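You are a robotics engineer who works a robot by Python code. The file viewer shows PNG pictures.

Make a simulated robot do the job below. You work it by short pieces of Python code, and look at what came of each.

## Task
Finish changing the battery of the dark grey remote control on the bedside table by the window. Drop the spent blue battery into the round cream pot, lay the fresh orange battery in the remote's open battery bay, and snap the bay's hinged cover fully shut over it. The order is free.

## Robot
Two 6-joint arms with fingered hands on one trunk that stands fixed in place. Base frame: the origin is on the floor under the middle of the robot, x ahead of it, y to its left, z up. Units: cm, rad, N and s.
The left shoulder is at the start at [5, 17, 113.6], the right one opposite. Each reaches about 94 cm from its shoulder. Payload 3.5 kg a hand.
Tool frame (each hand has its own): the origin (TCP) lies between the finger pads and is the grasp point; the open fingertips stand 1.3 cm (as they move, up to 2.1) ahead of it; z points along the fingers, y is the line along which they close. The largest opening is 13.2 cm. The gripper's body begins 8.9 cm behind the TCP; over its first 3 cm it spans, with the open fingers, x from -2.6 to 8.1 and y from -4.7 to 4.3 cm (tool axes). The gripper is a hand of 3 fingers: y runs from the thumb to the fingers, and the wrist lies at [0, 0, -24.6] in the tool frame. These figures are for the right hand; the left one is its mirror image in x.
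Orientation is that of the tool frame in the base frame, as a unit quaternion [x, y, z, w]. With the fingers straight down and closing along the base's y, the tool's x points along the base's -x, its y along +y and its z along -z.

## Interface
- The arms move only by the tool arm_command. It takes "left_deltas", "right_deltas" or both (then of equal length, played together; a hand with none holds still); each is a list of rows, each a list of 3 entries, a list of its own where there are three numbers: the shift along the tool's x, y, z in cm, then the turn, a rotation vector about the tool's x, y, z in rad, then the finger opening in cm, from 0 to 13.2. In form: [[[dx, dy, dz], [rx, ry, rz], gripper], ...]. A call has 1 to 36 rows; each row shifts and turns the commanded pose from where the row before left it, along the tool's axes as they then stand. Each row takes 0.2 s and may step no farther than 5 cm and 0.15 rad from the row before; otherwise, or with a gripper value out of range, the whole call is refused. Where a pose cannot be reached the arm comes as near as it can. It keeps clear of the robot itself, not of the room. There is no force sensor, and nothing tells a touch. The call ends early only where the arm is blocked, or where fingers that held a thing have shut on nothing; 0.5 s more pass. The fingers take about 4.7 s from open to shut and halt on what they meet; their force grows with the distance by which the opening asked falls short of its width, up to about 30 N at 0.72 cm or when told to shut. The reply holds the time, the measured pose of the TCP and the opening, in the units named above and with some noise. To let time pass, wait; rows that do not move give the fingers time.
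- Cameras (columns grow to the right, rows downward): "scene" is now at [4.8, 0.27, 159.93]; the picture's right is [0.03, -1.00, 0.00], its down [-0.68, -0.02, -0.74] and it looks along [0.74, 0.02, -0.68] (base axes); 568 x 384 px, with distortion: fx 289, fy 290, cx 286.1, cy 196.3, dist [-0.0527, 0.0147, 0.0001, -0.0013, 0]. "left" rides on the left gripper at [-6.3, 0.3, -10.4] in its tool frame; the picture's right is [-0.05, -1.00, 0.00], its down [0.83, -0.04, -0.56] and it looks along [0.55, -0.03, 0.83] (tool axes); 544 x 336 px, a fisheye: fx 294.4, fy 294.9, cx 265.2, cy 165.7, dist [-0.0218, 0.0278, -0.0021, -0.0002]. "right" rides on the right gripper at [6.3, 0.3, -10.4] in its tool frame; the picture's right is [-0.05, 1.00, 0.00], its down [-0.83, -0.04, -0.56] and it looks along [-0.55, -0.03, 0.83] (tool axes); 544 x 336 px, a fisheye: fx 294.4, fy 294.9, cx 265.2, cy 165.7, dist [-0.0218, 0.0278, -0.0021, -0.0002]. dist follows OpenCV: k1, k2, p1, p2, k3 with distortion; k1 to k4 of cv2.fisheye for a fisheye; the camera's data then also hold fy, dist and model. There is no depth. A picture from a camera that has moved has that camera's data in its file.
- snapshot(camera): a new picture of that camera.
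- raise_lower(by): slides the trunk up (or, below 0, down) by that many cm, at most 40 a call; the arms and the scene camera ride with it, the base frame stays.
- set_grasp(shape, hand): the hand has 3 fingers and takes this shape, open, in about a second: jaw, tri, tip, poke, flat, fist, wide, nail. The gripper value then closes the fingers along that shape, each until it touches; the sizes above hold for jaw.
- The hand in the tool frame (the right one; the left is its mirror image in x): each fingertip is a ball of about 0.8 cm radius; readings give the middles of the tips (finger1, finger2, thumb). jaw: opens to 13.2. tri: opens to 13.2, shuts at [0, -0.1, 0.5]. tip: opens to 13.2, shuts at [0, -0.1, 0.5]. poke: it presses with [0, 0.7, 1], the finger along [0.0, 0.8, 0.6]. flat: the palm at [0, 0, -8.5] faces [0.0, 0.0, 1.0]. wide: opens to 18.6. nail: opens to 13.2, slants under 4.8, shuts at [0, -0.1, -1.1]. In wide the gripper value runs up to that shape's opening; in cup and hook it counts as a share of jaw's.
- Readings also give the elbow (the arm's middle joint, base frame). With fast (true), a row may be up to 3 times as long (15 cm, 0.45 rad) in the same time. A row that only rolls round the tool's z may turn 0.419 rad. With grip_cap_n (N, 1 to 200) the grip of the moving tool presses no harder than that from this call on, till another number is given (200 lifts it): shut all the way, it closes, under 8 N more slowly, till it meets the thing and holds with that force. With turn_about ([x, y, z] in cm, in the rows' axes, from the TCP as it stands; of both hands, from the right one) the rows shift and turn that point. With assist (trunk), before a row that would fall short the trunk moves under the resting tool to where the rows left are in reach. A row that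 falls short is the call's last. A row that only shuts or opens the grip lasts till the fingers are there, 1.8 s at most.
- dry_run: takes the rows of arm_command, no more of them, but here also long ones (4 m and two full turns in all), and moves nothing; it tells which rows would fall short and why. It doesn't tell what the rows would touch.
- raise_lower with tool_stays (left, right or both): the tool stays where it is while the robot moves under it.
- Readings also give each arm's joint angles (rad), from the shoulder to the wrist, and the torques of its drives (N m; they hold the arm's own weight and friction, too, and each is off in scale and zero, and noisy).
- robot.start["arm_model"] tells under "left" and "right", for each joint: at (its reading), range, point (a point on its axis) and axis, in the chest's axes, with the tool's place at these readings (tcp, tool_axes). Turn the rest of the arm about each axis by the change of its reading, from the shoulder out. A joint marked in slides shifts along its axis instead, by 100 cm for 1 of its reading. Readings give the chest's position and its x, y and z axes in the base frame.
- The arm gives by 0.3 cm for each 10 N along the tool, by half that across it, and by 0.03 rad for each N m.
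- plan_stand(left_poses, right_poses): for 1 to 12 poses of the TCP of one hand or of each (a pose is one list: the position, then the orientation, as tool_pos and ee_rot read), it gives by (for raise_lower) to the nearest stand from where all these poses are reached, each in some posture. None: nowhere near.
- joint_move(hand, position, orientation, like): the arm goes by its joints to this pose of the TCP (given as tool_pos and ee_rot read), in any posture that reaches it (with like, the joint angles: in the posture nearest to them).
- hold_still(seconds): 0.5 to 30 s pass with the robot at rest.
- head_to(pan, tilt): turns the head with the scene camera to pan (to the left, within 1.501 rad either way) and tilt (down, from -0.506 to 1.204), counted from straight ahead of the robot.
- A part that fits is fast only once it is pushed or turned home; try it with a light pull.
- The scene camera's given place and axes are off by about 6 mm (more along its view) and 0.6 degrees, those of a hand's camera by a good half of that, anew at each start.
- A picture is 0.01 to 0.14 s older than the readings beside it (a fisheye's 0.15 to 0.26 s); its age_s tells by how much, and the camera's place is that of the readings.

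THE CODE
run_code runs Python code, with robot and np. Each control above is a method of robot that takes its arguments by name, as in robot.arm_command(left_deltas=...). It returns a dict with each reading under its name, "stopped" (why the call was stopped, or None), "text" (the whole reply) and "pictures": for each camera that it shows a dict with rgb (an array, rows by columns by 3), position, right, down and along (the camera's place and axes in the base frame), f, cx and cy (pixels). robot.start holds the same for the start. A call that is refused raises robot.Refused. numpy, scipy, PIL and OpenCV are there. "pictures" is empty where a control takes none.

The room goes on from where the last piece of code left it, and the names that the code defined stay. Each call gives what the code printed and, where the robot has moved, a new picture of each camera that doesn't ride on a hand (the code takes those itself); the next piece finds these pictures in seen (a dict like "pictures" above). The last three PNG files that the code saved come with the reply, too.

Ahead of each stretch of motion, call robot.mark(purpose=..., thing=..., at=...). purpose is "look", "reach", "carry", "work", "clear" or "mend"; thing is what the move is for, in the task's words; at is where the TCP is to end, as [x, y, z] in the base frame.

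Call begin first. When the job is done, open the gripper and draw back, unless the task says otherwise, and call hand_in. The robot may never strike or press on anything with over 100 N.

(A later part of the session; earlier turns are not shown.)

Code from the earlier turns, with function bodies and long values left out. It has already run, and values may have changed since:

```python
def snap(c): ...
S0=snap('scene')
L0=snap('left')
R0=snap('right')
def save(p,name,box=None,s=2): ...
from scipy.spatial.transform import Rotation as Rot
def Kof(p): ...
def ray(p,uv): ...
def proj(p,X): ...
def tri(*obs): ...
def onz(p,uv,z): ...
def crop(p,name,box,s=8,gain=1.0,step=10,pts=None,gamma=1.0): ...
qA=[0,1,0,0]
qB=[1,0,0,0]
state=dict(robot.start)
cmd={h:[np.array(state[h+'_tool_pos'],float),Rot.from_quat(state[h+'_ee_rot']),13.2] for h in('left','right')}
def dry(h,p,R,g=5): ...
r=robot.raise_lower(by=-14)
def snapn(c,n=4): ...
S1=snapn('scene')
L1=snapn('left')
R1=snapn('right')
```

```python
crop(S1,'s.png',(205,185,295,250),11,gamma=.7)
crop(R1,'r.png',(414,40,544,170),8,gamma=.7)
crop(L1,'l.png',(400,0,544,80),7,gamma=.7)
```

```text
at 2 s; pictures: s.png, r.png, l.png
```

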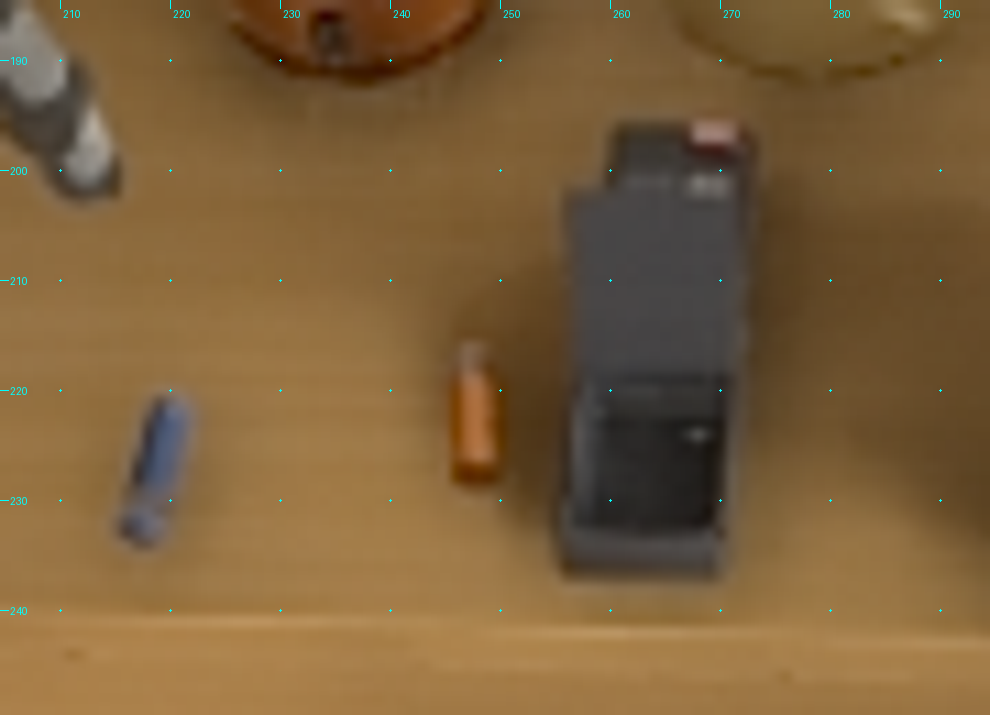

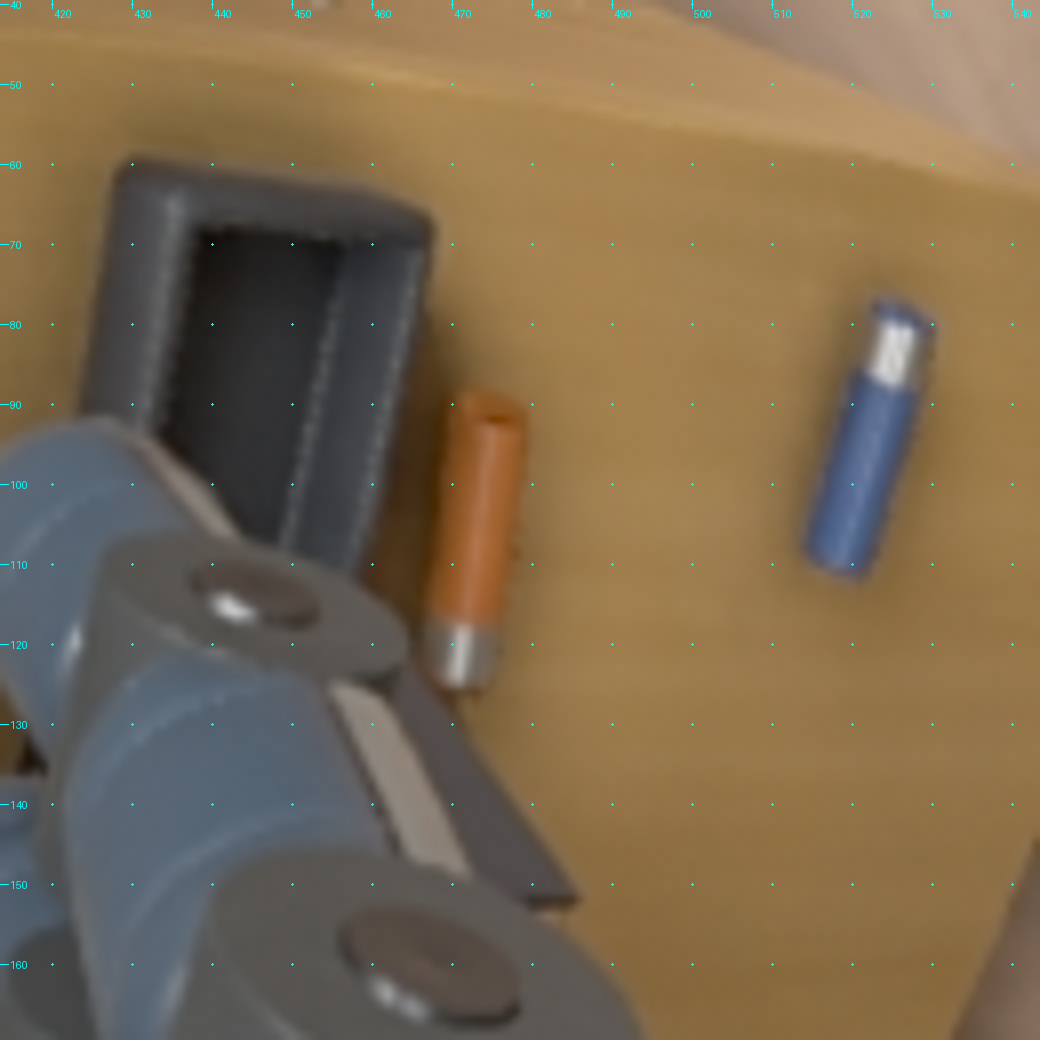

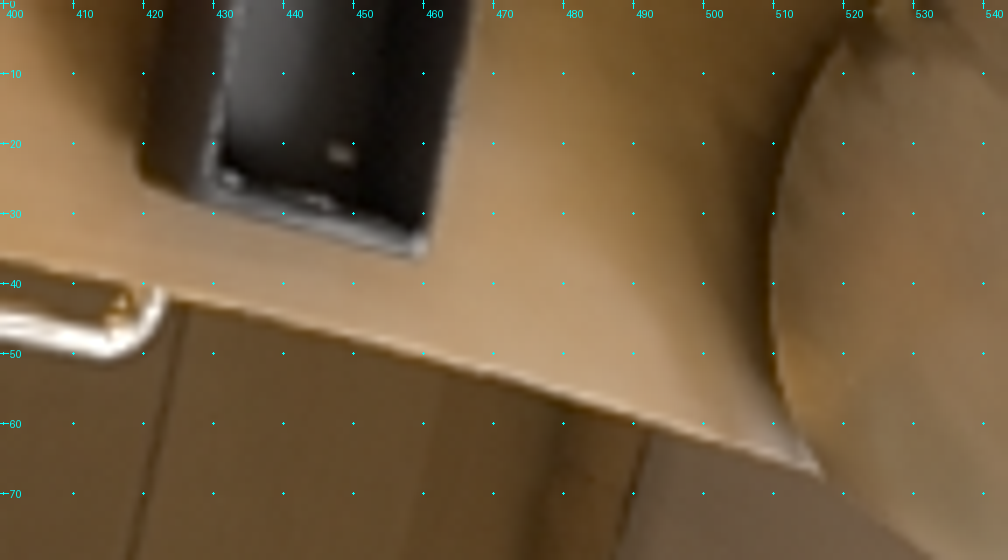

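```python
from scipy.optimize import least_squares
pics={'S0':S0,'S1':S1,'L0':L0,'L1':L1,'R0':R0,'R1':R1}
obs={
'blue':{'S0':(224,252.3),'R0':(470,64.5),'S1':(218.6,227.2),'R1':(522.2,94.7)},
'orange':{'S0':(251,247.3),'R0':(426,73.3),'S1':(247.6,222),'R1':(472.8,107.3)},
'red':{'S0':(270.4,223.3),'R0':(386.5,135.5),'S1':(269.5,196.7)},
'nrt':{'S0':(271.2,259.2),'R0':(389.5,40),'L0':(408.5,19),'S1':(270.5,233.5),'R1':(435,64),'L1':(460,36.3)},
'nlt':{'S0':(257.7,259),'R0':(416.5,41.3),'L0':(381,13.8),'S1':(255.3,233.3),'R1':(467.8,66.8),'L1':(428,28.5)},
'ctr':{'S0':(272.5,229.8),'R0':(401,99.5),'S1':(272.3,201.8)},
'ctl':{'S0':(258.7,229.7),'R1':(486,152.5),'S1':(256,201.8)},
'tfl':{'S0':(191,264),'R0':(514,45),'L0':(221,9.5),'S1':(181.7,240),'L1':(202,18.5)},
'tfr':{'S0':(327.5,268),'R0':(258,22.7),'S1':(331.7,244),'R1':(254.7,37.5)},
'tbr':{'S0':(320.5,192.5),'R0':(269,220.5),'R1':(270.5,274)},
'bell':{'S0':(279.2,200.2),'R0':(364.3,192.5),'S1':(279,175),'R1':(385.5,249)},
}
def corr(p,c):
    q=dict(p);M=np.array([p['right'],p['down'],p['along']]).T
    q['position']=p['position']+M@c[:3]
    M2=M@Rot.from_rotvec(c[3:]).as_matrix()
    q['right'],q['down'],q['along']=M2.T
    return q
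known=[('S1',(212.3,199.5),[61.1,27.71-7.56,93.33-.42])]
extra=lambda X:[(X['tfl'][2]-X['tfr'][2])/.05,(X['tfl'][2]-X['tbr'][2])/.05,(X['blue'][2]-X['orange'][2])/.03,(X['blue'][2]-X['tfl'][2]-.72)/.1,(X['nrt'][2]-X['nlt'][2])/.05,(X['ctr'][2]-X['ctl'][2])/.05]
def BA(show=True):
    global cal,XX
    names=list(obs)
    x0=np.concatenate([np.zeros(18)]+[tri(*[(pics[k],uv) for k,uv in obs[n].items()])[0] for n in names])
    def f(x,det=False):
        c={'S':x[:6],'L':x[6:12],'R':x[12:18]};X=dict(zip(names,x[18:].reshape(-1,3)))
        P={k:corr(p,c[k[0]]) for k,p in pics.items()};res=[];D={}
        for n in names:
            for k,uv in obs[n].items():
                e=proj(P[k],X[n])[0]-uv; dist=np.linalg.norm(X[n]-P[k]['position'])
                res+=list(e/np.hypot(.5,.05*294/dist));D.setdefault(n,{})[k]=e.round(1).tolist()
        for k,uv,Y in known:
            dist=np.linalg.norm(np.array(Y)-P[k]['position']);e=proj(P[k],Y)[0]-uv
            res+=list(e/np.hypot(.6,.07*294/dist));D.setdefault('known',[]).append(e.round(1).tolist())
        for k,(a,b) in {'S':(.6,.0105),'L':(.35,.006),'R':(.35,.006)}.items(): res+=list(c[k][:3]/a)+list(c[k][3:]/b)
        res+=extra(X)
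        return (c,X,D) if det else np.array(res)
    s=least_squares(f,x0,loss='soft_l1',f_scale=2);cal,XX,D=f(s.x,True)
    sd=np.sqrt(np.diag(np.linalg.inv(s.jac.T@s.jac)))
    if show:
        print('cost',s.cost,{k:v.round(3).tolist() for k,v in cal.items()},D.get('known'))
        for i,n in enumerate(names): print(n,XX[n].round(2),sd[18+3*i:21+3*i].round(2),D[n])
BA()
C=lambda k:corr(pics[k],cal[k[0]])
z=XX['blue'][2]
for a,b in [((526.3,78.5),(518,110.5)),((474.7,90.5),(470.7,125))]:
    A,B=onz(C('R1'),a,z),onz(C('R1'),b,z);print(A,B,np.linalg.norm(B-A),np.degrees(np.arctan2(*(B-A)[1::-1])))
```

```text
cost 15.000306685627418 {'S': [0.545, 0.032, 0.443, -0.0, 0.012, -0.0], 'L': [0.122, -0.093, 0.253, -0.006, 0.001, -0.0], 'R': [0.119, 0.348, -0.37, -0.01, -0.005, -0.0]} [[0.2, -0.1]]
blue [69.27 23.12 72.32] [0.26 0.22 0.29] {'S0': [0.3, -0.1], 'R0': [0.0, 0.2], 'S1': [0.2, 0.1], 'R1': [0.4, -0.1]}
orange [71.7  13.64 72.32] [0.27 0.2  0.29] {'S0': [-0.4, 0.2], 'R0': [-0.2, 0.5], 'S1': [0.1, 0.6], 'R1': [0.0, -0.1]}
red [82.72  6.79 74.18] [0.38 0.25 0.45] {'S0': [0.1, -0.6], 'R0': [0.0, -0.1], 'S1': [-0.0, 0.4]}
nrt [66.08  5.57 73.46] [0.25 0.19 0.27] {'S0': [-0.0, -0.5], 'R0': [-0.1, -0.4], 'L0': [0.2, 0.1], 'S1': [-0.4, 0.1], 'R1': [0.4, 0.2], 'L1': [0.3, -0.0]}
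nlt [65.97 10.34 73.49] [0.24 0.19 0.27] {'S0': [0.1, -0.4], 'R0': [-0.3, -0.0], 'L0': [0.3, 0.2], 'S1': [0.1, 0.2], 'R1': [-0.1, -0.2], 'L1': [-0.9, -0.3]}
ctr [73.35  5.24 80.64] [0.28 0.2  0.29] {'S0': [0.2, 0.2], 'R0': [-0.1, 0.2], 'S1': [-0.5, 0.3]}
ctl [73.47 10.33 80.63] [0.29 0.22 0.29] {'S0': [-0.1, -0.2], 'R1': [0.1, -0.2], 'S1': [0.3, -0.3]}
tfl [64.2  34.49 71.59] [0.26 0.22 0.29] {'S0': [-0.2, 0.1], 'R0': [0.0, 0.0], 'L0': [-0.6, 0.3], 'S1': [0.1, -0.3], 'L1': [0.6, -0.2]}
tfr [ 63.83 -14.58  71.59] [0.27 0.21 0.29] {'S0': [-0.1, 0.1], 'R0': [-0.2, -0.0], 'S1': [0.4, -0.1], 'R1': [0.4, 0.1]}
tbr [104.22 -14.82  71.59] [0.46 0.28 0.3 ] {'S0': [0.0, 0.0], 'R0': [-0.0, 0.0], 'R1': [0.0, 0.0]}
bell [94.4   3.8  75.34] [0.45 0.27 0.4 ] {'S0': [-0.1, 0.3], 'R0': [-0.5, 0.0], 'S1': [-0.1, -0.2], 'R1': [0.3, 0.1]}
[66.8  23.   72.32] [71.81 23.14 72.32] 5.011955706109148 1.600663115347307
[69.33 13.28 72.32] [74.38 14.12 72.32] 5.119384728656362 9.443922793271753
at 2 s; pictures: none, as the robot has not moved
```

```python
from scipy.interpolate import PchipInterpolator
RA=Rot.from_quat(qA);RB=Rot.from_quat(qB)
def meas(h,n=6):
    rs=[robot.snapshot(camera=h) for _ in range(n)]
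    if h+'_tool_pos' not in rs[0]: return None
    return np.mean([r[h+'_tool_pos'] for r in rs],0),Rot.from_quat([r[h+'_ee_rot'] for r in rs]).mean()
m=meas('left');print(m and (m[0],m[1].as_quat()))
cmd['left']=[np.array([61.05,27.7,93.4]),RA,13.2];cmd['right']=[np.array([64.9,-13.4,92.25]),RA,13.2]
if m: cmd['left'][0]=m[0]
def ori(yaw=0,pitch=0,roll=0):
    # degrees; pitch>0: fingers point forward; roll>0: fingers point to the left
    return Rot.from_euler('z',yaw,degrees=True)*Rot.from_euler('y',-pitch,degrees=True)*Rot.from_euler('x',roll,degrees=True)*RB
def plan(h,wps,v=2.5,w=.13,dg=.55,n=None,ease=.25):
    p0,Q0,g0=cmd[h];P=[np.r_[p0,0,0,0,g0]];T=[0]
    for wp in wps:
        p,Q,g=(list(wp)+[None,None])[:3]
        rv=P[-1][3:6] if Q is None else (Q if isinstance(Q,np.ndarray) else (Q*Q0.inv()).as_rotvec())
        x=np.r_[p,rv,P[-1][6] if g is None else g];d=x-P[-1]
        T.append(T[-1]+max(np.linalg.norm(d[:3])/v,np.linalg.norm(d[3:6])/w,abs(d[6])/dg,1e-3));P.append(x)
    f=PchipInterpolator(T,np.array(P))
    n=n or max(1,int(np.ceil(T[-1]/(1-ease))))
    t=(np.arange(n)+.5)/n;sp=np.minimum(1,np.minimum(t,1-t)/max(ease,1e-6));s=np.cumsum(sp)/sp.sum()*T[-1]
    return [(x[:3],Rot.from_rotvec(x[3:6])*Q0,float(np.clip(x[6],0,13.2))) for x in f(s)]
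def rows(h,poses):
    p,Q,_=cmd[h];out=[]
    for p2,Q2,g in poses:
        out.append([Q.inv().apply(p2-p).tolist(),(Q.inv()*Q2).as_rotvec().tolist(),round(float(g),3)]);p,Q=p2,Q2
    return out
def show(r,h='left'):
    print('stopped',r['stopped'],'t',r['time_s']);print('pos',r[h+'_tool_pos'],'cmd',cmd[h][0].round(2),'roterr',(Rot.from_quat(r[h+'_ee_rot'])*cmd[h][1].inv()).as_rotvec().round(3))
    print('gap',r[h+'_finger_gap'],'tips',r[h+'_fingertips']);print('q',r[h+'_joint angles'],'tau',r[h+'_joint torques'],'chest',r['chest position'])
def run(left=None,right=None,**kw):
    global last
    a={}
    if left: a['left_deltas']=rows('left',left)
    if right: a['right_deltas']=rows('right',right)
    t=robot.dry_run(**a)['text']
    if 'fall short' in t: print(t); raise RuntimeError('short')
    r=robot.arm_command(**a,**kw);last=r
    for h,ps in(('left',left),('right',right)):
        if ps:
            cmd[h]=[np.array(ps[-1][0]),ps[-1][1],ps[-1][2]];show(r,h)
    if r['stopped']: print(r['text']); raise RuntimeError('stopped')
    return r
robot.mark(purpose='reach',thing='spent blue battery',at=[69.3,23.1,79])
r=robot.set_grasp(shape='nail',hand='left');show(r)
pl=plan('left',[([69.3,23.1,79],np.array([0,0,-np.pi+np.radians(1.6)]),2.5)],n=25,ease=.14)
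pr=plan('right',[([58,-32,95],)],n=25)
run(pl,pr)
pics['L2']=L2=snapn('left');pics['R2']=R2=snapn('right');pics['S2']=S2=snapn('scene')
save(L2,'l.png');save(R2,'r.png');crop(S2,'s.png',(165,120,345,270),6,gamma=.8)
```

```text
None
stopped None t 3.3
pos [61.13, 27.7, 93.25] cmd [61.05 27.7  93.4 ] roterr [-0.002  0.    -0.004]
gap 13.2 tips [[-1.23, 7.34, 0.49], [1.24, 7.39, 0.53], [-0.03, -7.56, 0.42]]
q [0.188, 1.88, 0.0, 0.178, 0.0, -1.88, 1.381] tau [-1.12, 13.94, -0.95, 8.1, 0.16, 0.18, -0.24] chest [0.03, 0.03, 99.72]
stopped None t 9.5
pos [69.1, 23.2, 78.78] cmd [69.3 23.1 79. ] roterr [0.    0.    0.002]
gap 2.41 tips [[-1.18, 1.98, -1.08], [1.24, 1.99, -1.16], [0.05, -2.26, -1.29]]
q [0.096, 1.628, 0.0, 0.227, 0.0, -1.632, -1.639] tau [-0.72, 16.23, -0.94, 2.18, 0.18, 0.06, -0.28] chest [0.03, 0.0, 99.72]
stopped None t 9.5
pos [57.89, -31.96, 95.15] cmd [ 58. -32.  95.] roterr [ 0.002  0.    -0.002]
gap 13.19 tips [[1.17, 7.47, 0.49], [-1.22, 7.39, 0.4], [-0.01, -7.52, 0.38]]
q [0.278, 1.918, 0.0, 0.166, 0.0, -1.918, -1.847] tau [0.36, 14.57, 0.19, 8.18, 0.07, -0.08, 0.01] chest [0.03, 0.0, 99.72]
at 9 s; pictures: scene, l.png, r.png, s.png
```

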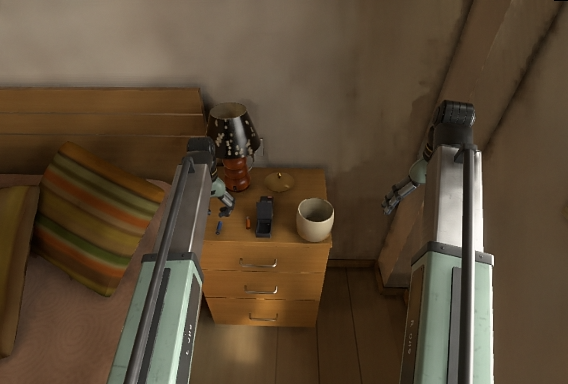

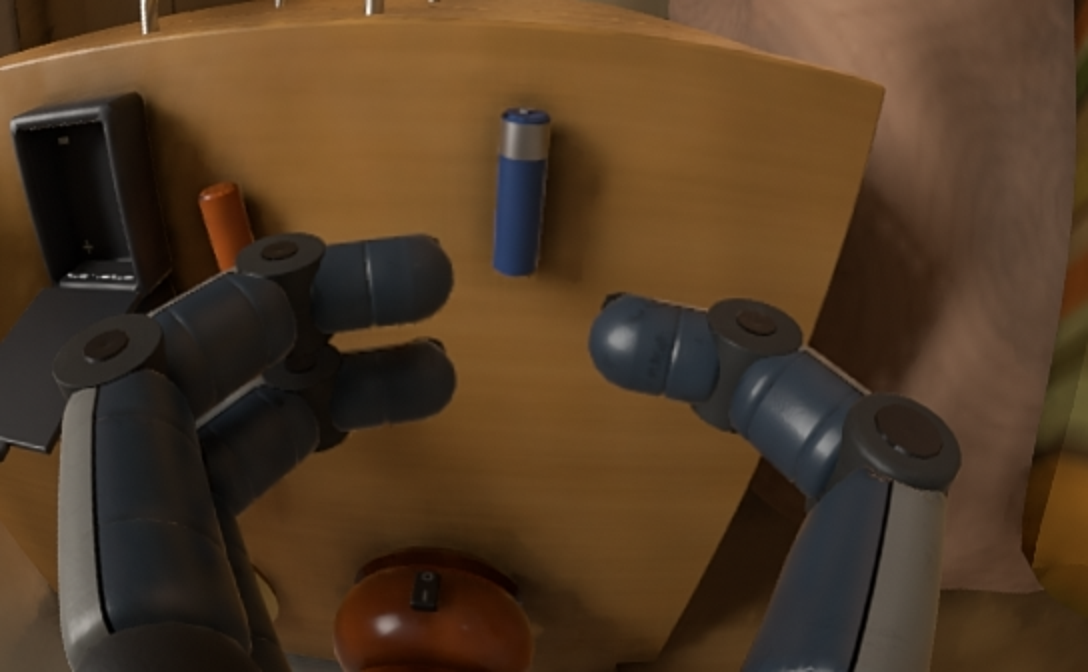

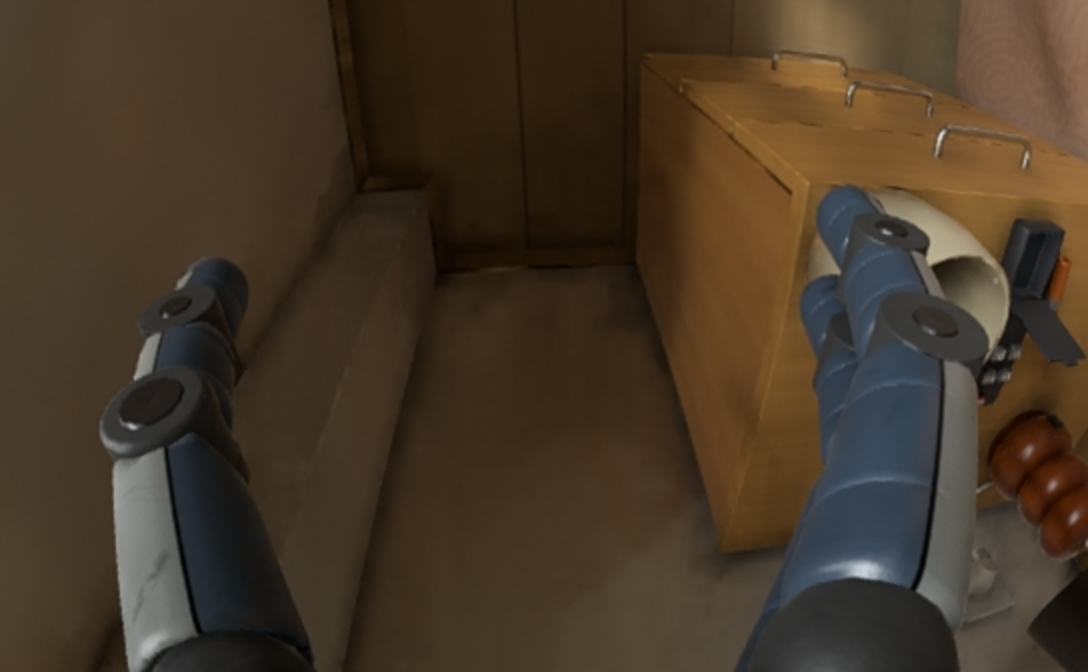

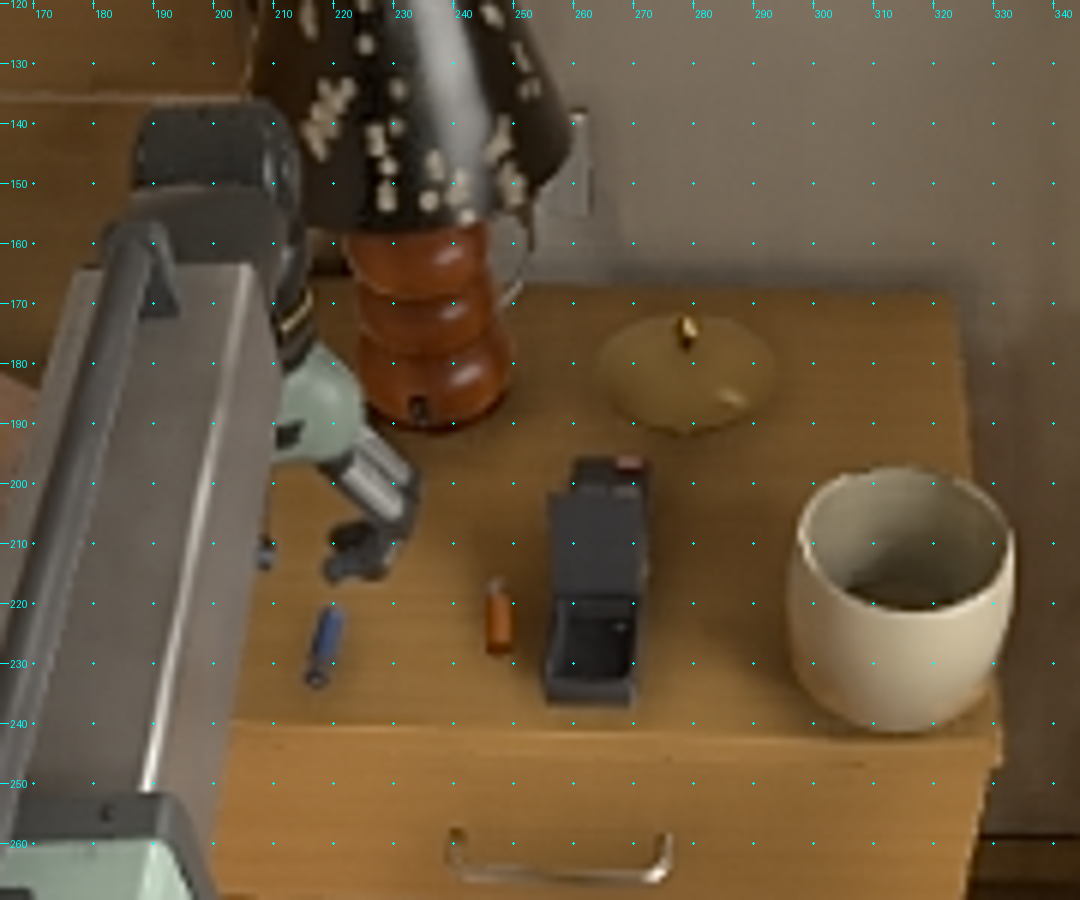

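```python
crop(L2,'a.png',(0,30,170,240),5,gamma=.6)
crop(L2,'b.png',(190,40,350,220),6,gamma=.7,pts=proj(C('L2'),[XX['blue']]+[np.array(last['left_tool_pos'])+Rot.from_quat(last['left_ee_rot']).apply(t) for t in last['left_fingertips']]))
crop(R2,'c.png',(444,100,544,210),9,gamma=.7,pts=proj(C('R2'),[XX[k] for k in('nrt','nlt','ctr','ctl','orange')]))
print(robot.snapshot(camera='left').keys())
```

```text
dict_keys(['stopped', 'text', 'taken', 'pictures'])
at 9 s; pictures: a.png, b.png, c.png
```

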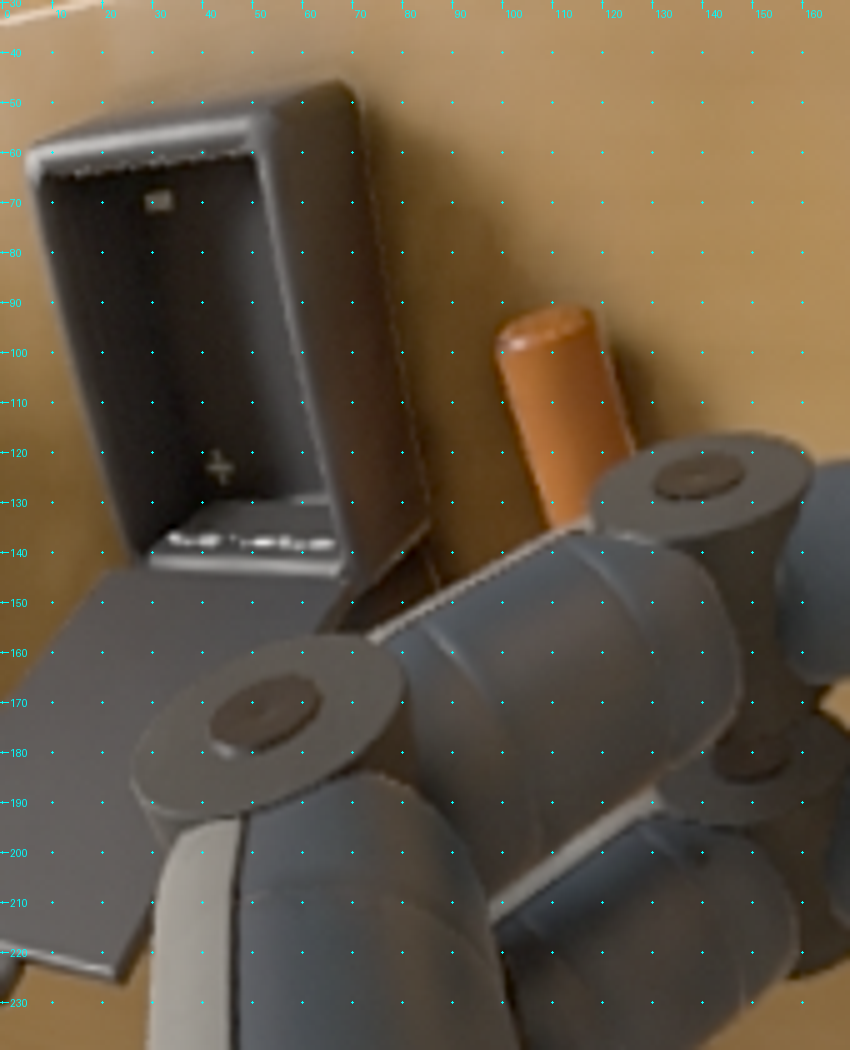

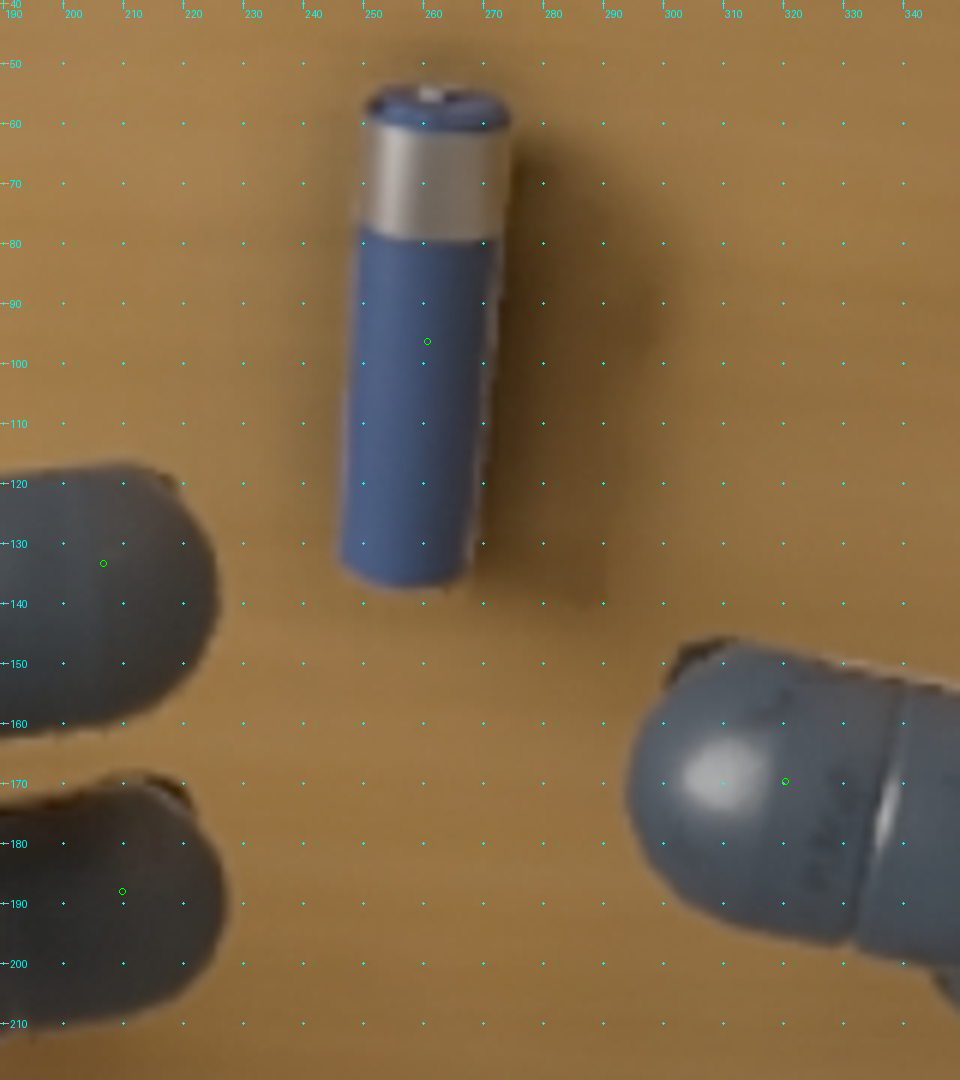

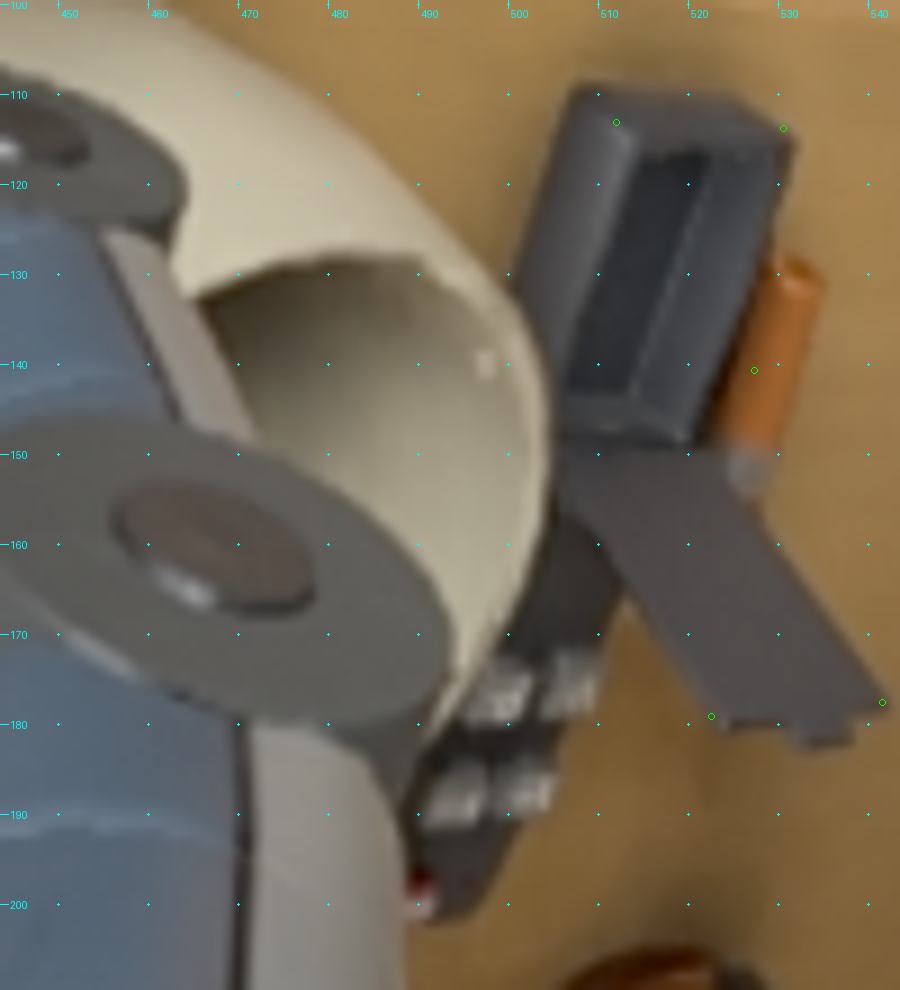

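```python
CAMp=np.array([-6.3,0.3,-10.4])
ML=RA.inv().as_matrix()@np.array([[0.051,-0.9987,0],[-0.8305,-0.0426,0.5553],[-0.5546,-0.0281,-0.8317]]).T
def toolpose(p):
    Q=Rot.from_matrix(np.array([p['right'],p['down'],p['along']]).T@ML.T)
    return p['position']-Q.apply(CAMp),Q
tp,Q=toolpose(L2);print(tp,(Q*cmd['left'][1].inv()).as_rotvec(),last['left_ee_rot'],Q.as_quat())
Q=Rot.from_quat(last['left_ee_rot']);tp=L2['position']-Q.apply(CAMp)
for uv,t in zip([(204,138.5),(208.5,189.5),(317.7,171.5)],[[-1.2,1.99,-1.12],[1.2,1.99,-1.12],[0,-2.26,-1.29]]):
    known.append(('L2',uv,tp+Q.apply(t)))
obs['blue']['L2']=(259.8,96.6)
obs['nrt'].update(L2=(4.5,60),R2=(513,114.5));obs['nlt'].update(L2=(54,53.5),R2=(532,115.3))
obs['ctr']['R2']=(523.7,180.5);obs['ctl'].update(R2=(542.5,178.5),L2=(23.5,225.5))
obs['tfl']['L2']=(442.5,44);obs['tfr']['R2']=(404,90)
obs['hl']={'L2':(69.5,144),'R2':(520.5,148.7),'R0':(412,78),'S1':(257.2,218.7)}
BA()
z=XX['blue'][2]
A,B=onz(C('L2'),(262.5,57.3),z),onz(C('L2'),(256.9,132.3),z);print(A,B,(A+B)/2,np.linalg.norm(B-A),np.degrees(np.arctan2(*(B-A)[1::-1])))
print('dia',np.linalg.norm(onz(C('L2'),(247.6,96),z)-onz(C('L2'),(271.8,97.5),z)))
zt=XX['nlt'][2]
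for uv in [(8.5,64.5),(50.5,59.5),(66.5,142),(29,140.5)]: print('bay',onz(C('L2'),uv,zt))
for uv in [(71,46),(86,134)]: print('base',onz(C('L2'),uv,XX['tfl'][2]))
for uv in [(31.3,69.7),(43.7,123)]: print('marks',onz(C('L2'),uv,XX['tfl'][2]+.3))
def tool_on_x(uv,x):
    o,d=ray(C('L2'),uv);o=Q.inv().apply(o-tp);d=Q.inv().apply(d);return (o+d*(x-o[0])/d[0]).round(2)
print('nail f dip',tool_on_x((139.3,124.5),-2.2),'pip',tool_on_x((52.5,172),-2.35))
print('open f dip',tool_on_x((72,124),-2.2),'pip',tool_on_x((48,174),-2.35))
print('nail t dip',tool_on_x((378,160.5),-1.1),'pip',tool_on_x((455,215),-1.25))
print('open t dip',tool_on_x((442,163),-1.1),'pip',tool_on_x((453,215),-1.25))
# pot rim
rim={'S1':[(297.7,210),(315,197.3),(333.3,211),(318,221.5)],'R0':[(260.5,70),(304,32),(349,72),(303,114.5)],'R1':[(258.5,120),(325,61),(392,115),(322,180.5)],'L0':[(487.5,28),(535,25),(509,62.7)]}
def fr(x):
    return [np.linalg.norm((lambda o,d:o+d*(x[2]-o[2])/d[2])(*ray(C(k),uv))[:2]-x[:2])-x[3] for k in rim for uv in rim[k]]
s=least_squares(fr,[68,-8,83,5]);print('pot',s.x,s.fun.round(2));pot=s.x
```

```text
[69.22716697 23.22263623 78.93613492] [-0.00049748  0.00217128 -0.00127041] [1.0, 0.015, 0.0, 0.0] [ 9.99910571e-01  1.33270257e-02 -1.08900591e-03  2.33559302e-04]
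cost 28.568720423628044 {'S': [0.489, -0.227, 1.397, -0.0, 0.008, -0.003], 'L': [0.214, -0.021, 0.22, -0.006, 0.002, -0.001], 'R': [0.734, 0.619, -0.443, -0.009, -0.007, -0.004]} [[0.4, 0.7], [0.5, -1.0], [-0.1, 0.9], [1.5, 1.2]]
blue [69.15 23.15 72.94] [0.07 0.06 0.15] {'S0': [0.4, 0.2], 'R0': [-0.1, -0.1], 'S1': [0.1, 0.0], 'R1': [0.9, -0.2], 'L2': [-0.2, 0.5]}
orange [71.62 13.79 72.95] [0.1  0.11 0.15] {'S0': [-0.3, 0.4], 'R0': [-0.4, 0.3], 'S1': [0.1, 0.4], 'R1': [0.3, 0.1]}
red [82.58  7.12 74.71] [0.27 0.17 0.38] {'S0': [0.0, -0.5], 'R0': [-0.0, -0.1], 'S1': [-0.1, 0.2]}
nrt [66.06  5.79 74.13] [0.08 0.08 0.12] {'S0': [0.1, -0.3], 'R0': [-0.3, -0.6], 'L0': [0.1, 0.1], 'S1': [-0.3, -0.1], 'R1': [0.6, 0.1], 'L1': [1.1, 0.3], 'L2': [0.7, 0.5], 'R2': [0.2, -0.3]}
nlt [65.99 10.52 74.16] [0.07 0.07 0.12] {'S0': [0.2, -0.3], 'R0': [-0.4, 0.0], 'L0': [0.1, -0.0], 'S1': [0.1, -0.1], 'R1': [0.3, 0.2], 'L1': [-0.3, -0.4], 'L2': [0.1, -0.7], 'R2': [-0.3, -0.2]}
ctr [73.36  5.61 81.08] [0.1  0.11 0.13] {'S0': [0.0, 0.3], 'R0': [-0.2, 0.3], 'S1': [-0.7, 0.1], 'R2': [-0.3, -0.3]}
ctl [73.42 10.62 81.06] [0.09 0.09 0.12] {'S0': [-0.2, 0.0], 'R1': [0.3, -0.0], 'S1': [0.1, -0.4], 'R2': [-0.2, -0.1], 'L2': [-0.3, 0.1]}
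tfl [64.2  34.32 72.28] [0.06 0.06 0.14] {'S0': [-0.0, 0.1], 'R0': [0.0, 0.3], 'L0': [-0.8, 0.3], 'S1': [0.1, -0.7], 'L1': [0.1, 0.0], 'L2': [-0.7, -0.4]}
tfr [ 63.95 -14.03  72.29] [0.11 0.11 0.15] {'S0': [-0.2, 0.3], 'R0': [0.2, 0.1], 'S1': [0.3, -0.3], 'R1': [0.4, 0.3], 'R2': [-0.6, -0.5]}
tbr [103.77 -14.19  72.27] [0.25 0.15 0.15] {'S0': [0.1, 0.2], 'R0': [0.1, -0.3], 'R1': [-0.1, 0.4]}
bell [94.27  4.25 75.69] [0.36 0.18 0.34] {'S0': [-0.2, 0.5], 'R0': [-0.6, -0.1], 'S1': [-0.3, -0.2], 'R1': [0.2, 0.3]}
hl [72.16 10.45 74.42] [0.09 0.08 0.14] {'L2': [0.1, -0.7], 'R2': [0.1, 0.2], 'R0': [0.1, 0.3], 'S1': [0.2, -0.2]}
[66.74 23.14 72.94] [71.48 23.15 72.94] [69.11  23.145 72.94 ] 4.740010548511479 0.12087699263344778
dia 1.4100354605470036
bay [66.36  6.09 74.16]
bay [66.38 10.14 74.16]
bay [72.23  9.98 74.16]
bay [72.25  6.14 74.16]
base [66.01 10.54 72.28]
base [72.6  10.5  72.28]
marks [67.32  6.72 72.58]
marks [71.59  6.72 72.58]
nail f dip [-2.2   3.94 -2.17] pip [-2.35  5.38 -5.16]
open f dip [-2.2   6.74 -2.1 ] pip [-2.35  5.48 -5.25]
nail t dip [-1.1  -4.14 -1.99] pip [-1.25 -5.72 -5.  ]
open t dip [-1.1  -7.02 -1.92] pip [-1.25 -5.64 -5.  ]
pot [69.51501277 -8.23310129 82.30059909  5.42645199] [ 0.12 -0.28  0.09 -0.04  0.12 -0.06  0.09  0.03  0.06 -0.12  0.16  0.08
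 -0.19 -0.06 -0.02]
at 9 s; pictures: none, as the robot has not moved
```

```python
robot.mark(purpose='reach',thing='spent blue battery',at=[69.2,23.0,74.0])
run(plan('left',[([69.25,22.97,74.0],ori(0.3))],v=1.3))
pics['L3']=L3=snapn('left',6)
print([snap('left')['position'].tolist() for _ in range(4)])
save(L3,'l.png')
crop(L3,'b.png',(190,60,350,220),6,gamma=.7,pts=proj(C('L3'),[XX['blue'],A,B]))
crop(L3,'a.png',(0,50,170,240),5,gamma=.6,pts=proj(C('L3'),[XX['nlt'],XX['hl'],[66.01,10.54,72.28],[72.6,10.5,72.28]]))
print(proj(C('L3'),[XX['tfl']]))
```

```text
stopped None t 11.1
pos [69.16, 22.93, 73.97] cmd [69.25 22.97 74.  ] roterr [-0.002  0.004  0.005]
gap 2.41 tips [[-1.18, 1.98, -1.08], [1.24, 1.99, -1.16], [0.05, -2.26, -1.29]]
q [0.093, 1.552, 0.0, 0.225, 0.0, -1.555, -1.653] tau [-1.05, 15.46, -0.97, -0.49, 0.16, 0.16, -0.24] chest [0.03, 0.0, 99.72]
[[62.78, 22.63, 84.29], [62.78, 22.63, 84.29], [62.78, 22.63, 84.29], [62.78, 22.63, 84.29]]
[[492.95591153  67.57080754]]
at 11 s; pictures: scene, l.png, b.png, a.png
```

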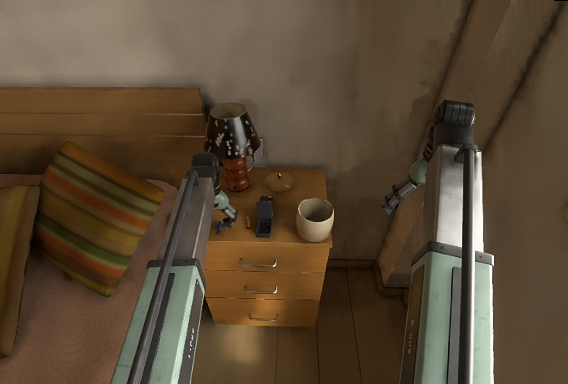

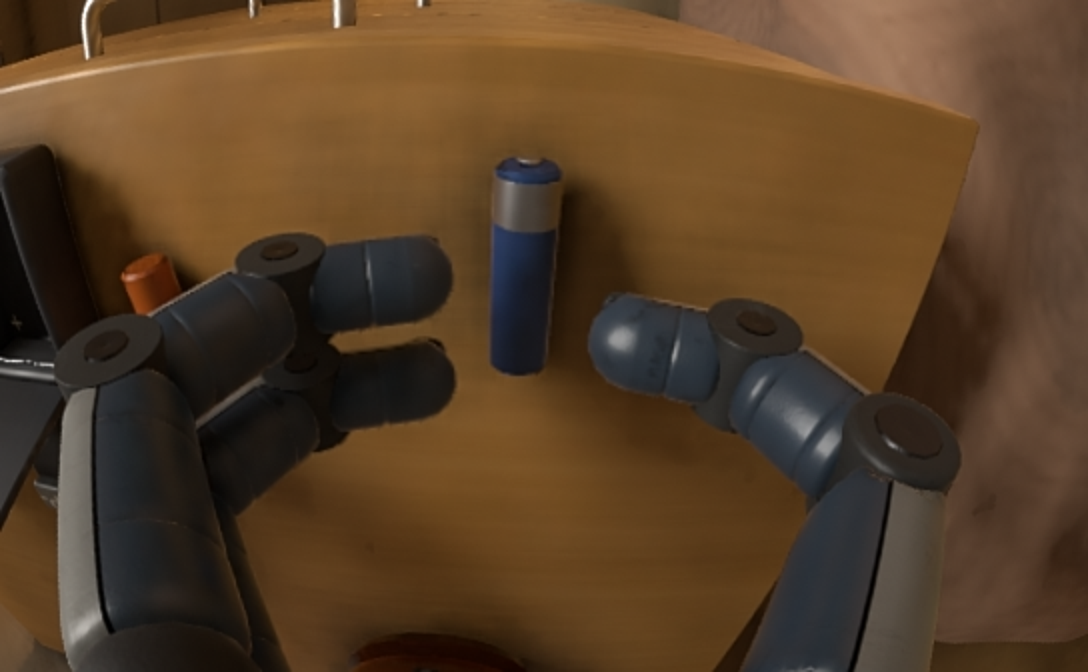

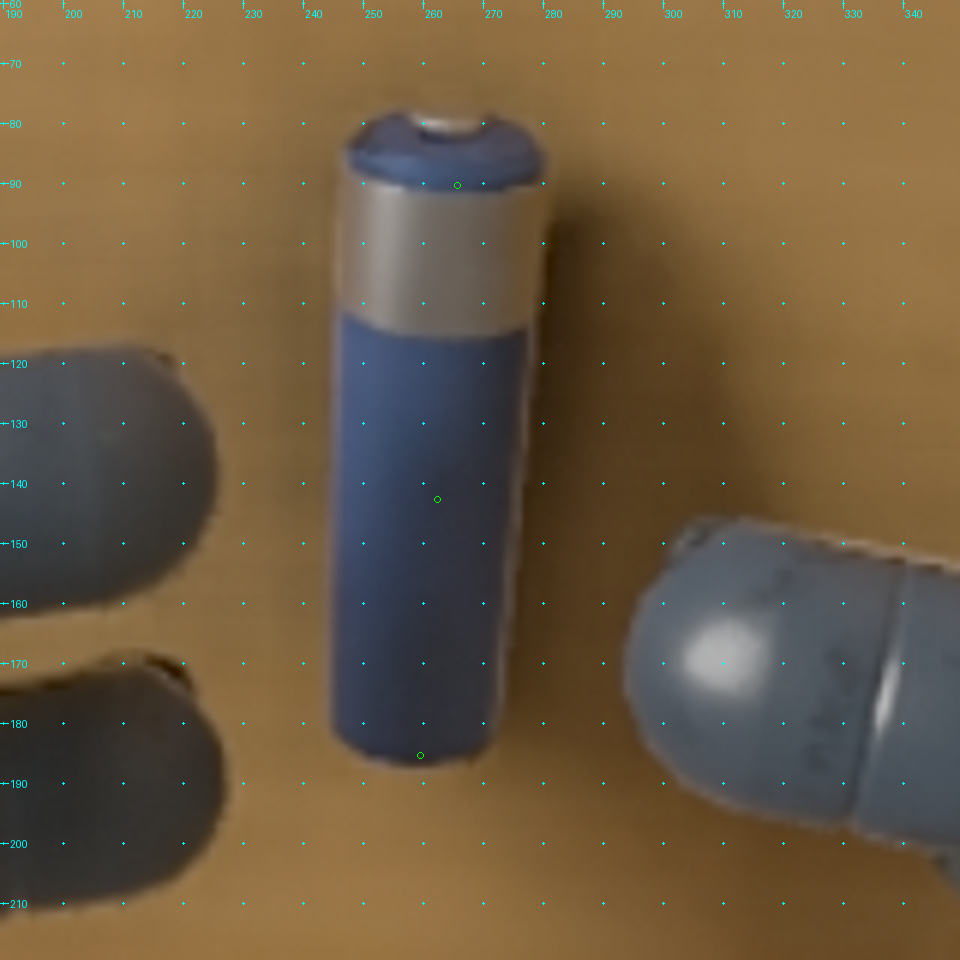

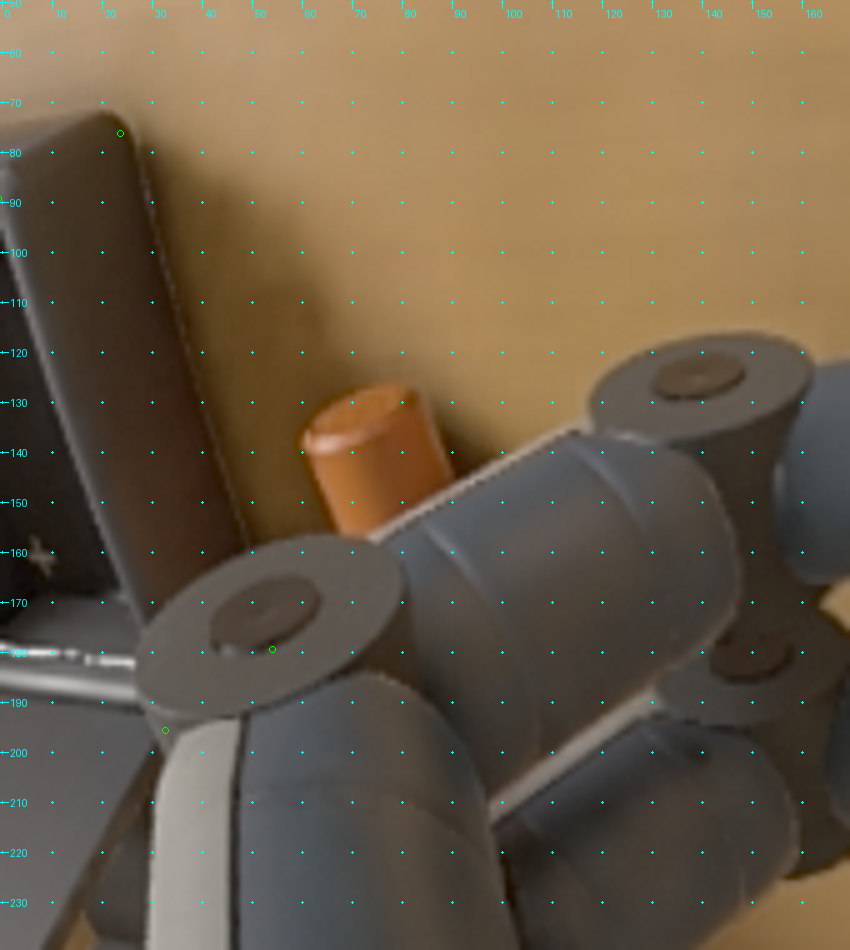

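```python
def fuse(p,r):
    tp,Q=toolpose(p);Q2=Rot.concatenate([Q,Rot.from_quat(r['left_ee_rot'])]).mean();tp2=(tp+np.array(r['left_tool_pos']))/2
    q=dict(p);q['position']=tp2+Q2.apply(CAMp);q['right'],q['down'],q['along']=(Q2.as_matrix()@ML).T;return q
pics['L3']=fuse(L3,last);pics['L2']=fuse(L2,{'left_tool_pos':[69.1,23.2,78.78],'left_ee_rot':[1,.015,0,0]})
known=[known[0]]
knownT=[(uv,t) for uv,t in zip([(204,138.5),(208.5,189.5),(317.7,171.5)],[[-1.2,1.99,-1.12],[1.2,1.99,-1.12],[0,-2.26,-1.29]])]
LT=dict(L2);LT['position']=CAMp;LT['right'],LT['down'],LT['along']=ML.T
def BA(show=True,only=None):
    global cal,XX,PP
    names=list(obs);pk=[k for k in pics if any(k in o for o in obs.values())];n0=18+6*len(pk)
    x0=np.concatenate([np.zeros(n0)]+[tri(*[(pics[k],uv) for k,uv in obs[n].items()])[0] for n in names])
    def f(x,det=False):
        c={'S':x[:6],'L':x[6:12],'R':x[12:18]};X=dict(zip(names,x[n0:].reshape(-1,3)));pc=dict(zip(pk,x[18:n0].reshape(-1,6)))
        P={k:corr(pics[k],c[k[0]]+pc[k]) for k in pk};res=[];D={}
        for k in pk:
            ns=[n for n in names if k in obs[n]];Xs=np.array([X[n] for n in ns])
            e=proj(P[k],Xs)-np.array([obs[n][k] for n in ns]);dist=np.linalg.norm(Xs-P[k]['position'],axis=1)
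            res+=list((e/np.hypot(.45,.03*294/dist)[:,None]).ravel())
            if det:
                for n,ee in zip(ns,e): D.setdefault(n,{})[k]=ee.round(1).tolist()
            res+=list(pc[k][:3]/.07)+list(pc[k][3:]/.002)
        for k,uv,Y in known:
            e=proj(P[k],Y)[0]-uv;res+=list(e/.8);D.setdefault('known',[]).append(e.round(1).tolist())
        for uv,t in knownT:
            e=proj(corr(LT,c['L']),t)[0]-uv;res+=list(e/1.8);D['known'].append(e.round(1).tolist())
        for k,(a,b) in {'S':(.6,.0105),'L':(.35,.006),'R':(.35,.006)}.items(): res+=list(c[k][:3]/a)+list(c[k][3:]/b)
        res+=extra(X)
        return (c,X,D,P) if det else np.array(res)
    s=least_squares(f,x0,loss='soft_l1',f_scale=2,x_scale='jac');cal,XX,D,PP=f(s.x,True)
    sd=np.sqrt(np.diag(np.linalg.inv(s.jac.T@s.jac)))
    if show:
        print('cost',s.cost,{k:v.round(3).tolist() for k,v in cal.items()},D.get('known'))
        for i,n in enumerate(names): print(n,XX[n].round(2),sd[n0+3*i:n0+3+3*i].round(2),{k:v for k,v in D[n].items() if max(map(abs,v))>.8})
C=lambda k:PP[k] if k in PP else corr(pics[k],cal[k[0]])
obs['blue']['L3']=(260.5,137.3)
obs['tfl']['L3']=(489.3,60.5)
obs['plus']={'L2':(43.7,123),'L3':(7.7,160.7),'S1':(268,224),'S0':(269.1,249)}
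obs['minus']={'L2':(31.3,69.7),'L1':(448.3,21.5),'L0':(399.5,9)}
obs['nub']={'L2':(262.3,54.5),'L3':(264.2,78.8)}
obs['ring']={'L2':(261,79.5),'L3':(262,115.6)}
obs['oend']={'L2':(108.3,95.3),'L3':(71.5,132.3),'R1':(474.9,90.3),'R2':(532,130.2)}
obs['nlb']={'L2':(70.5,46),'L3':(24.5,72.3),'L1':(419.3,24.5)}
BA()
crop(L3,'a.png',(460,40,510,90),10,gamma=.7);crop(L2,'b.png',(420,20,470,70),10,gamma=.7)
```

```text
cost 30.423135069733785 {'S': [0.457, -0.114, 1.053, -0.001, 0.011, -0.001], 'L': [0.191, -0.038, 0.244, -0.007, 0.002, 0.002], 'R': [0.221, 0.311, -0.289, -0.01, -0.002, 0.0]} [[0.1, 0.2], [0.2, -1.5], [-0.4, 0.4], [1.4, 0.6]]
blue [69.1  23.06 72.76] [0.08 0.06 0.15] {'L2': [-0.3, 1.1]}
orange [71.54 13.65 72.77] [0.11 0.11 0.15] {}
red [82.54  6.9  74.48] [0.25 0.17 0.35] {}
nrt [65.96  5.62 73.87] [0.1  0.09 0.14] {}
nlt [65.89 10.38 73.91] [0.09 0.08 0.14] {}
ctr [73.28  5.37 80.85] [0.12 0.12 0.14] {}
ctl [73.36 10.48 80.83] [0.11 0.1  0.14] {}
tfl [64.12 34.3  72.02] [0.08 0.07 0.14] {}
tfr [ 63.81 -14.28  72.02] [0.15 0.16 0.15] {}
tbr [103.7  -14.44  72.01] [0.32 0.22 0.15] {}
bell [94.05  3.96 75.69] [0.34 0.19 0.32] {}
hl [72.12 10.29 74.14] [0.1  0.09 0.15] {}
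plus [71.43  6.74 72.45] [0.12 0.14 0.18] {}
minus [67.2   6.81 72.51] [0.1  0.18 0.24] {}
nub [66.58 23.05 72.36] [0.2  0.06 0.73] {}
ring [67.7  23.05 73.61] [0.19 0.06 0.47] {}
oend [69.2  13.37 72.74] [0.09 0.08 0.15] {}
nlb [65.94 10.4  72.04] [0.09 0.17 0.23] {}
at 11 s; pictures: a.png, b.png
```

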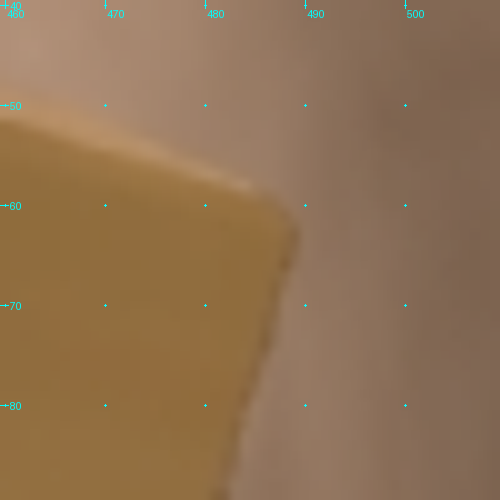

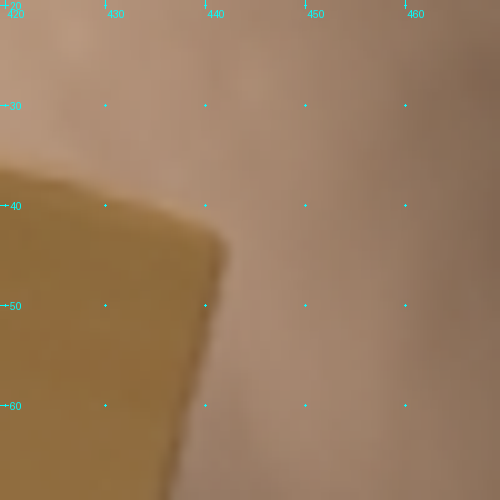

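```python
robot.mark(purpose='reach',thing='spent blue battery',at=[69.2,22.97,71.72])
run(plan('left',[([69.2,22.97,71.72],)],v=.8))
pics['L4']=L4=fuse(snapn('left',3),last)
run([(cmd['left'][0],cmd['left'][1],0)],grip_cap_n=5)
L5=fuse(snapn('left',3),last)
save(L4,'a.png');save(L5,'b.png')
```

```text
stopped None t 12.4
pos [69.14, 23.03, 71.72] cmd [69.2  22.97 71.72] roterr [-0.     0.004  0.005]
gap 2.43 tips [[-1.18, 1.98, -1.08], [1.24, 1.99, -1.16], [0.05, -2.26, -1.29]]
q [0.093, 1.518, 0.0, 0.225, -0.002, -1.52, -1.655] tau [-1.33, 14.21, -0.91, -1.69, 0.21, 0.01, -0.23] chest [0.02, 0.0, 99.72]
stopped None t 13.7
pos [69.12, 22.99, 71.7] cmd [69.2  22.97 71.72] roterr [-0.002  0.004  0.005]
gap 1.1 tips [[-1.27, 1.15, -1.06], [1.16, 1.32, -1.17], [0.09, -1.46, -1.19]]
q [0.093, 1.518, 0.0, 0.225, 0.0, -1.522, -1.655] tau [-0.54, 15.16, -0.9, -0.41, -0.02, 0.1, -0.24] chest [0.02, -0.01, 99.72]
at 14 s; pictures: scene, a.png, b.png
```

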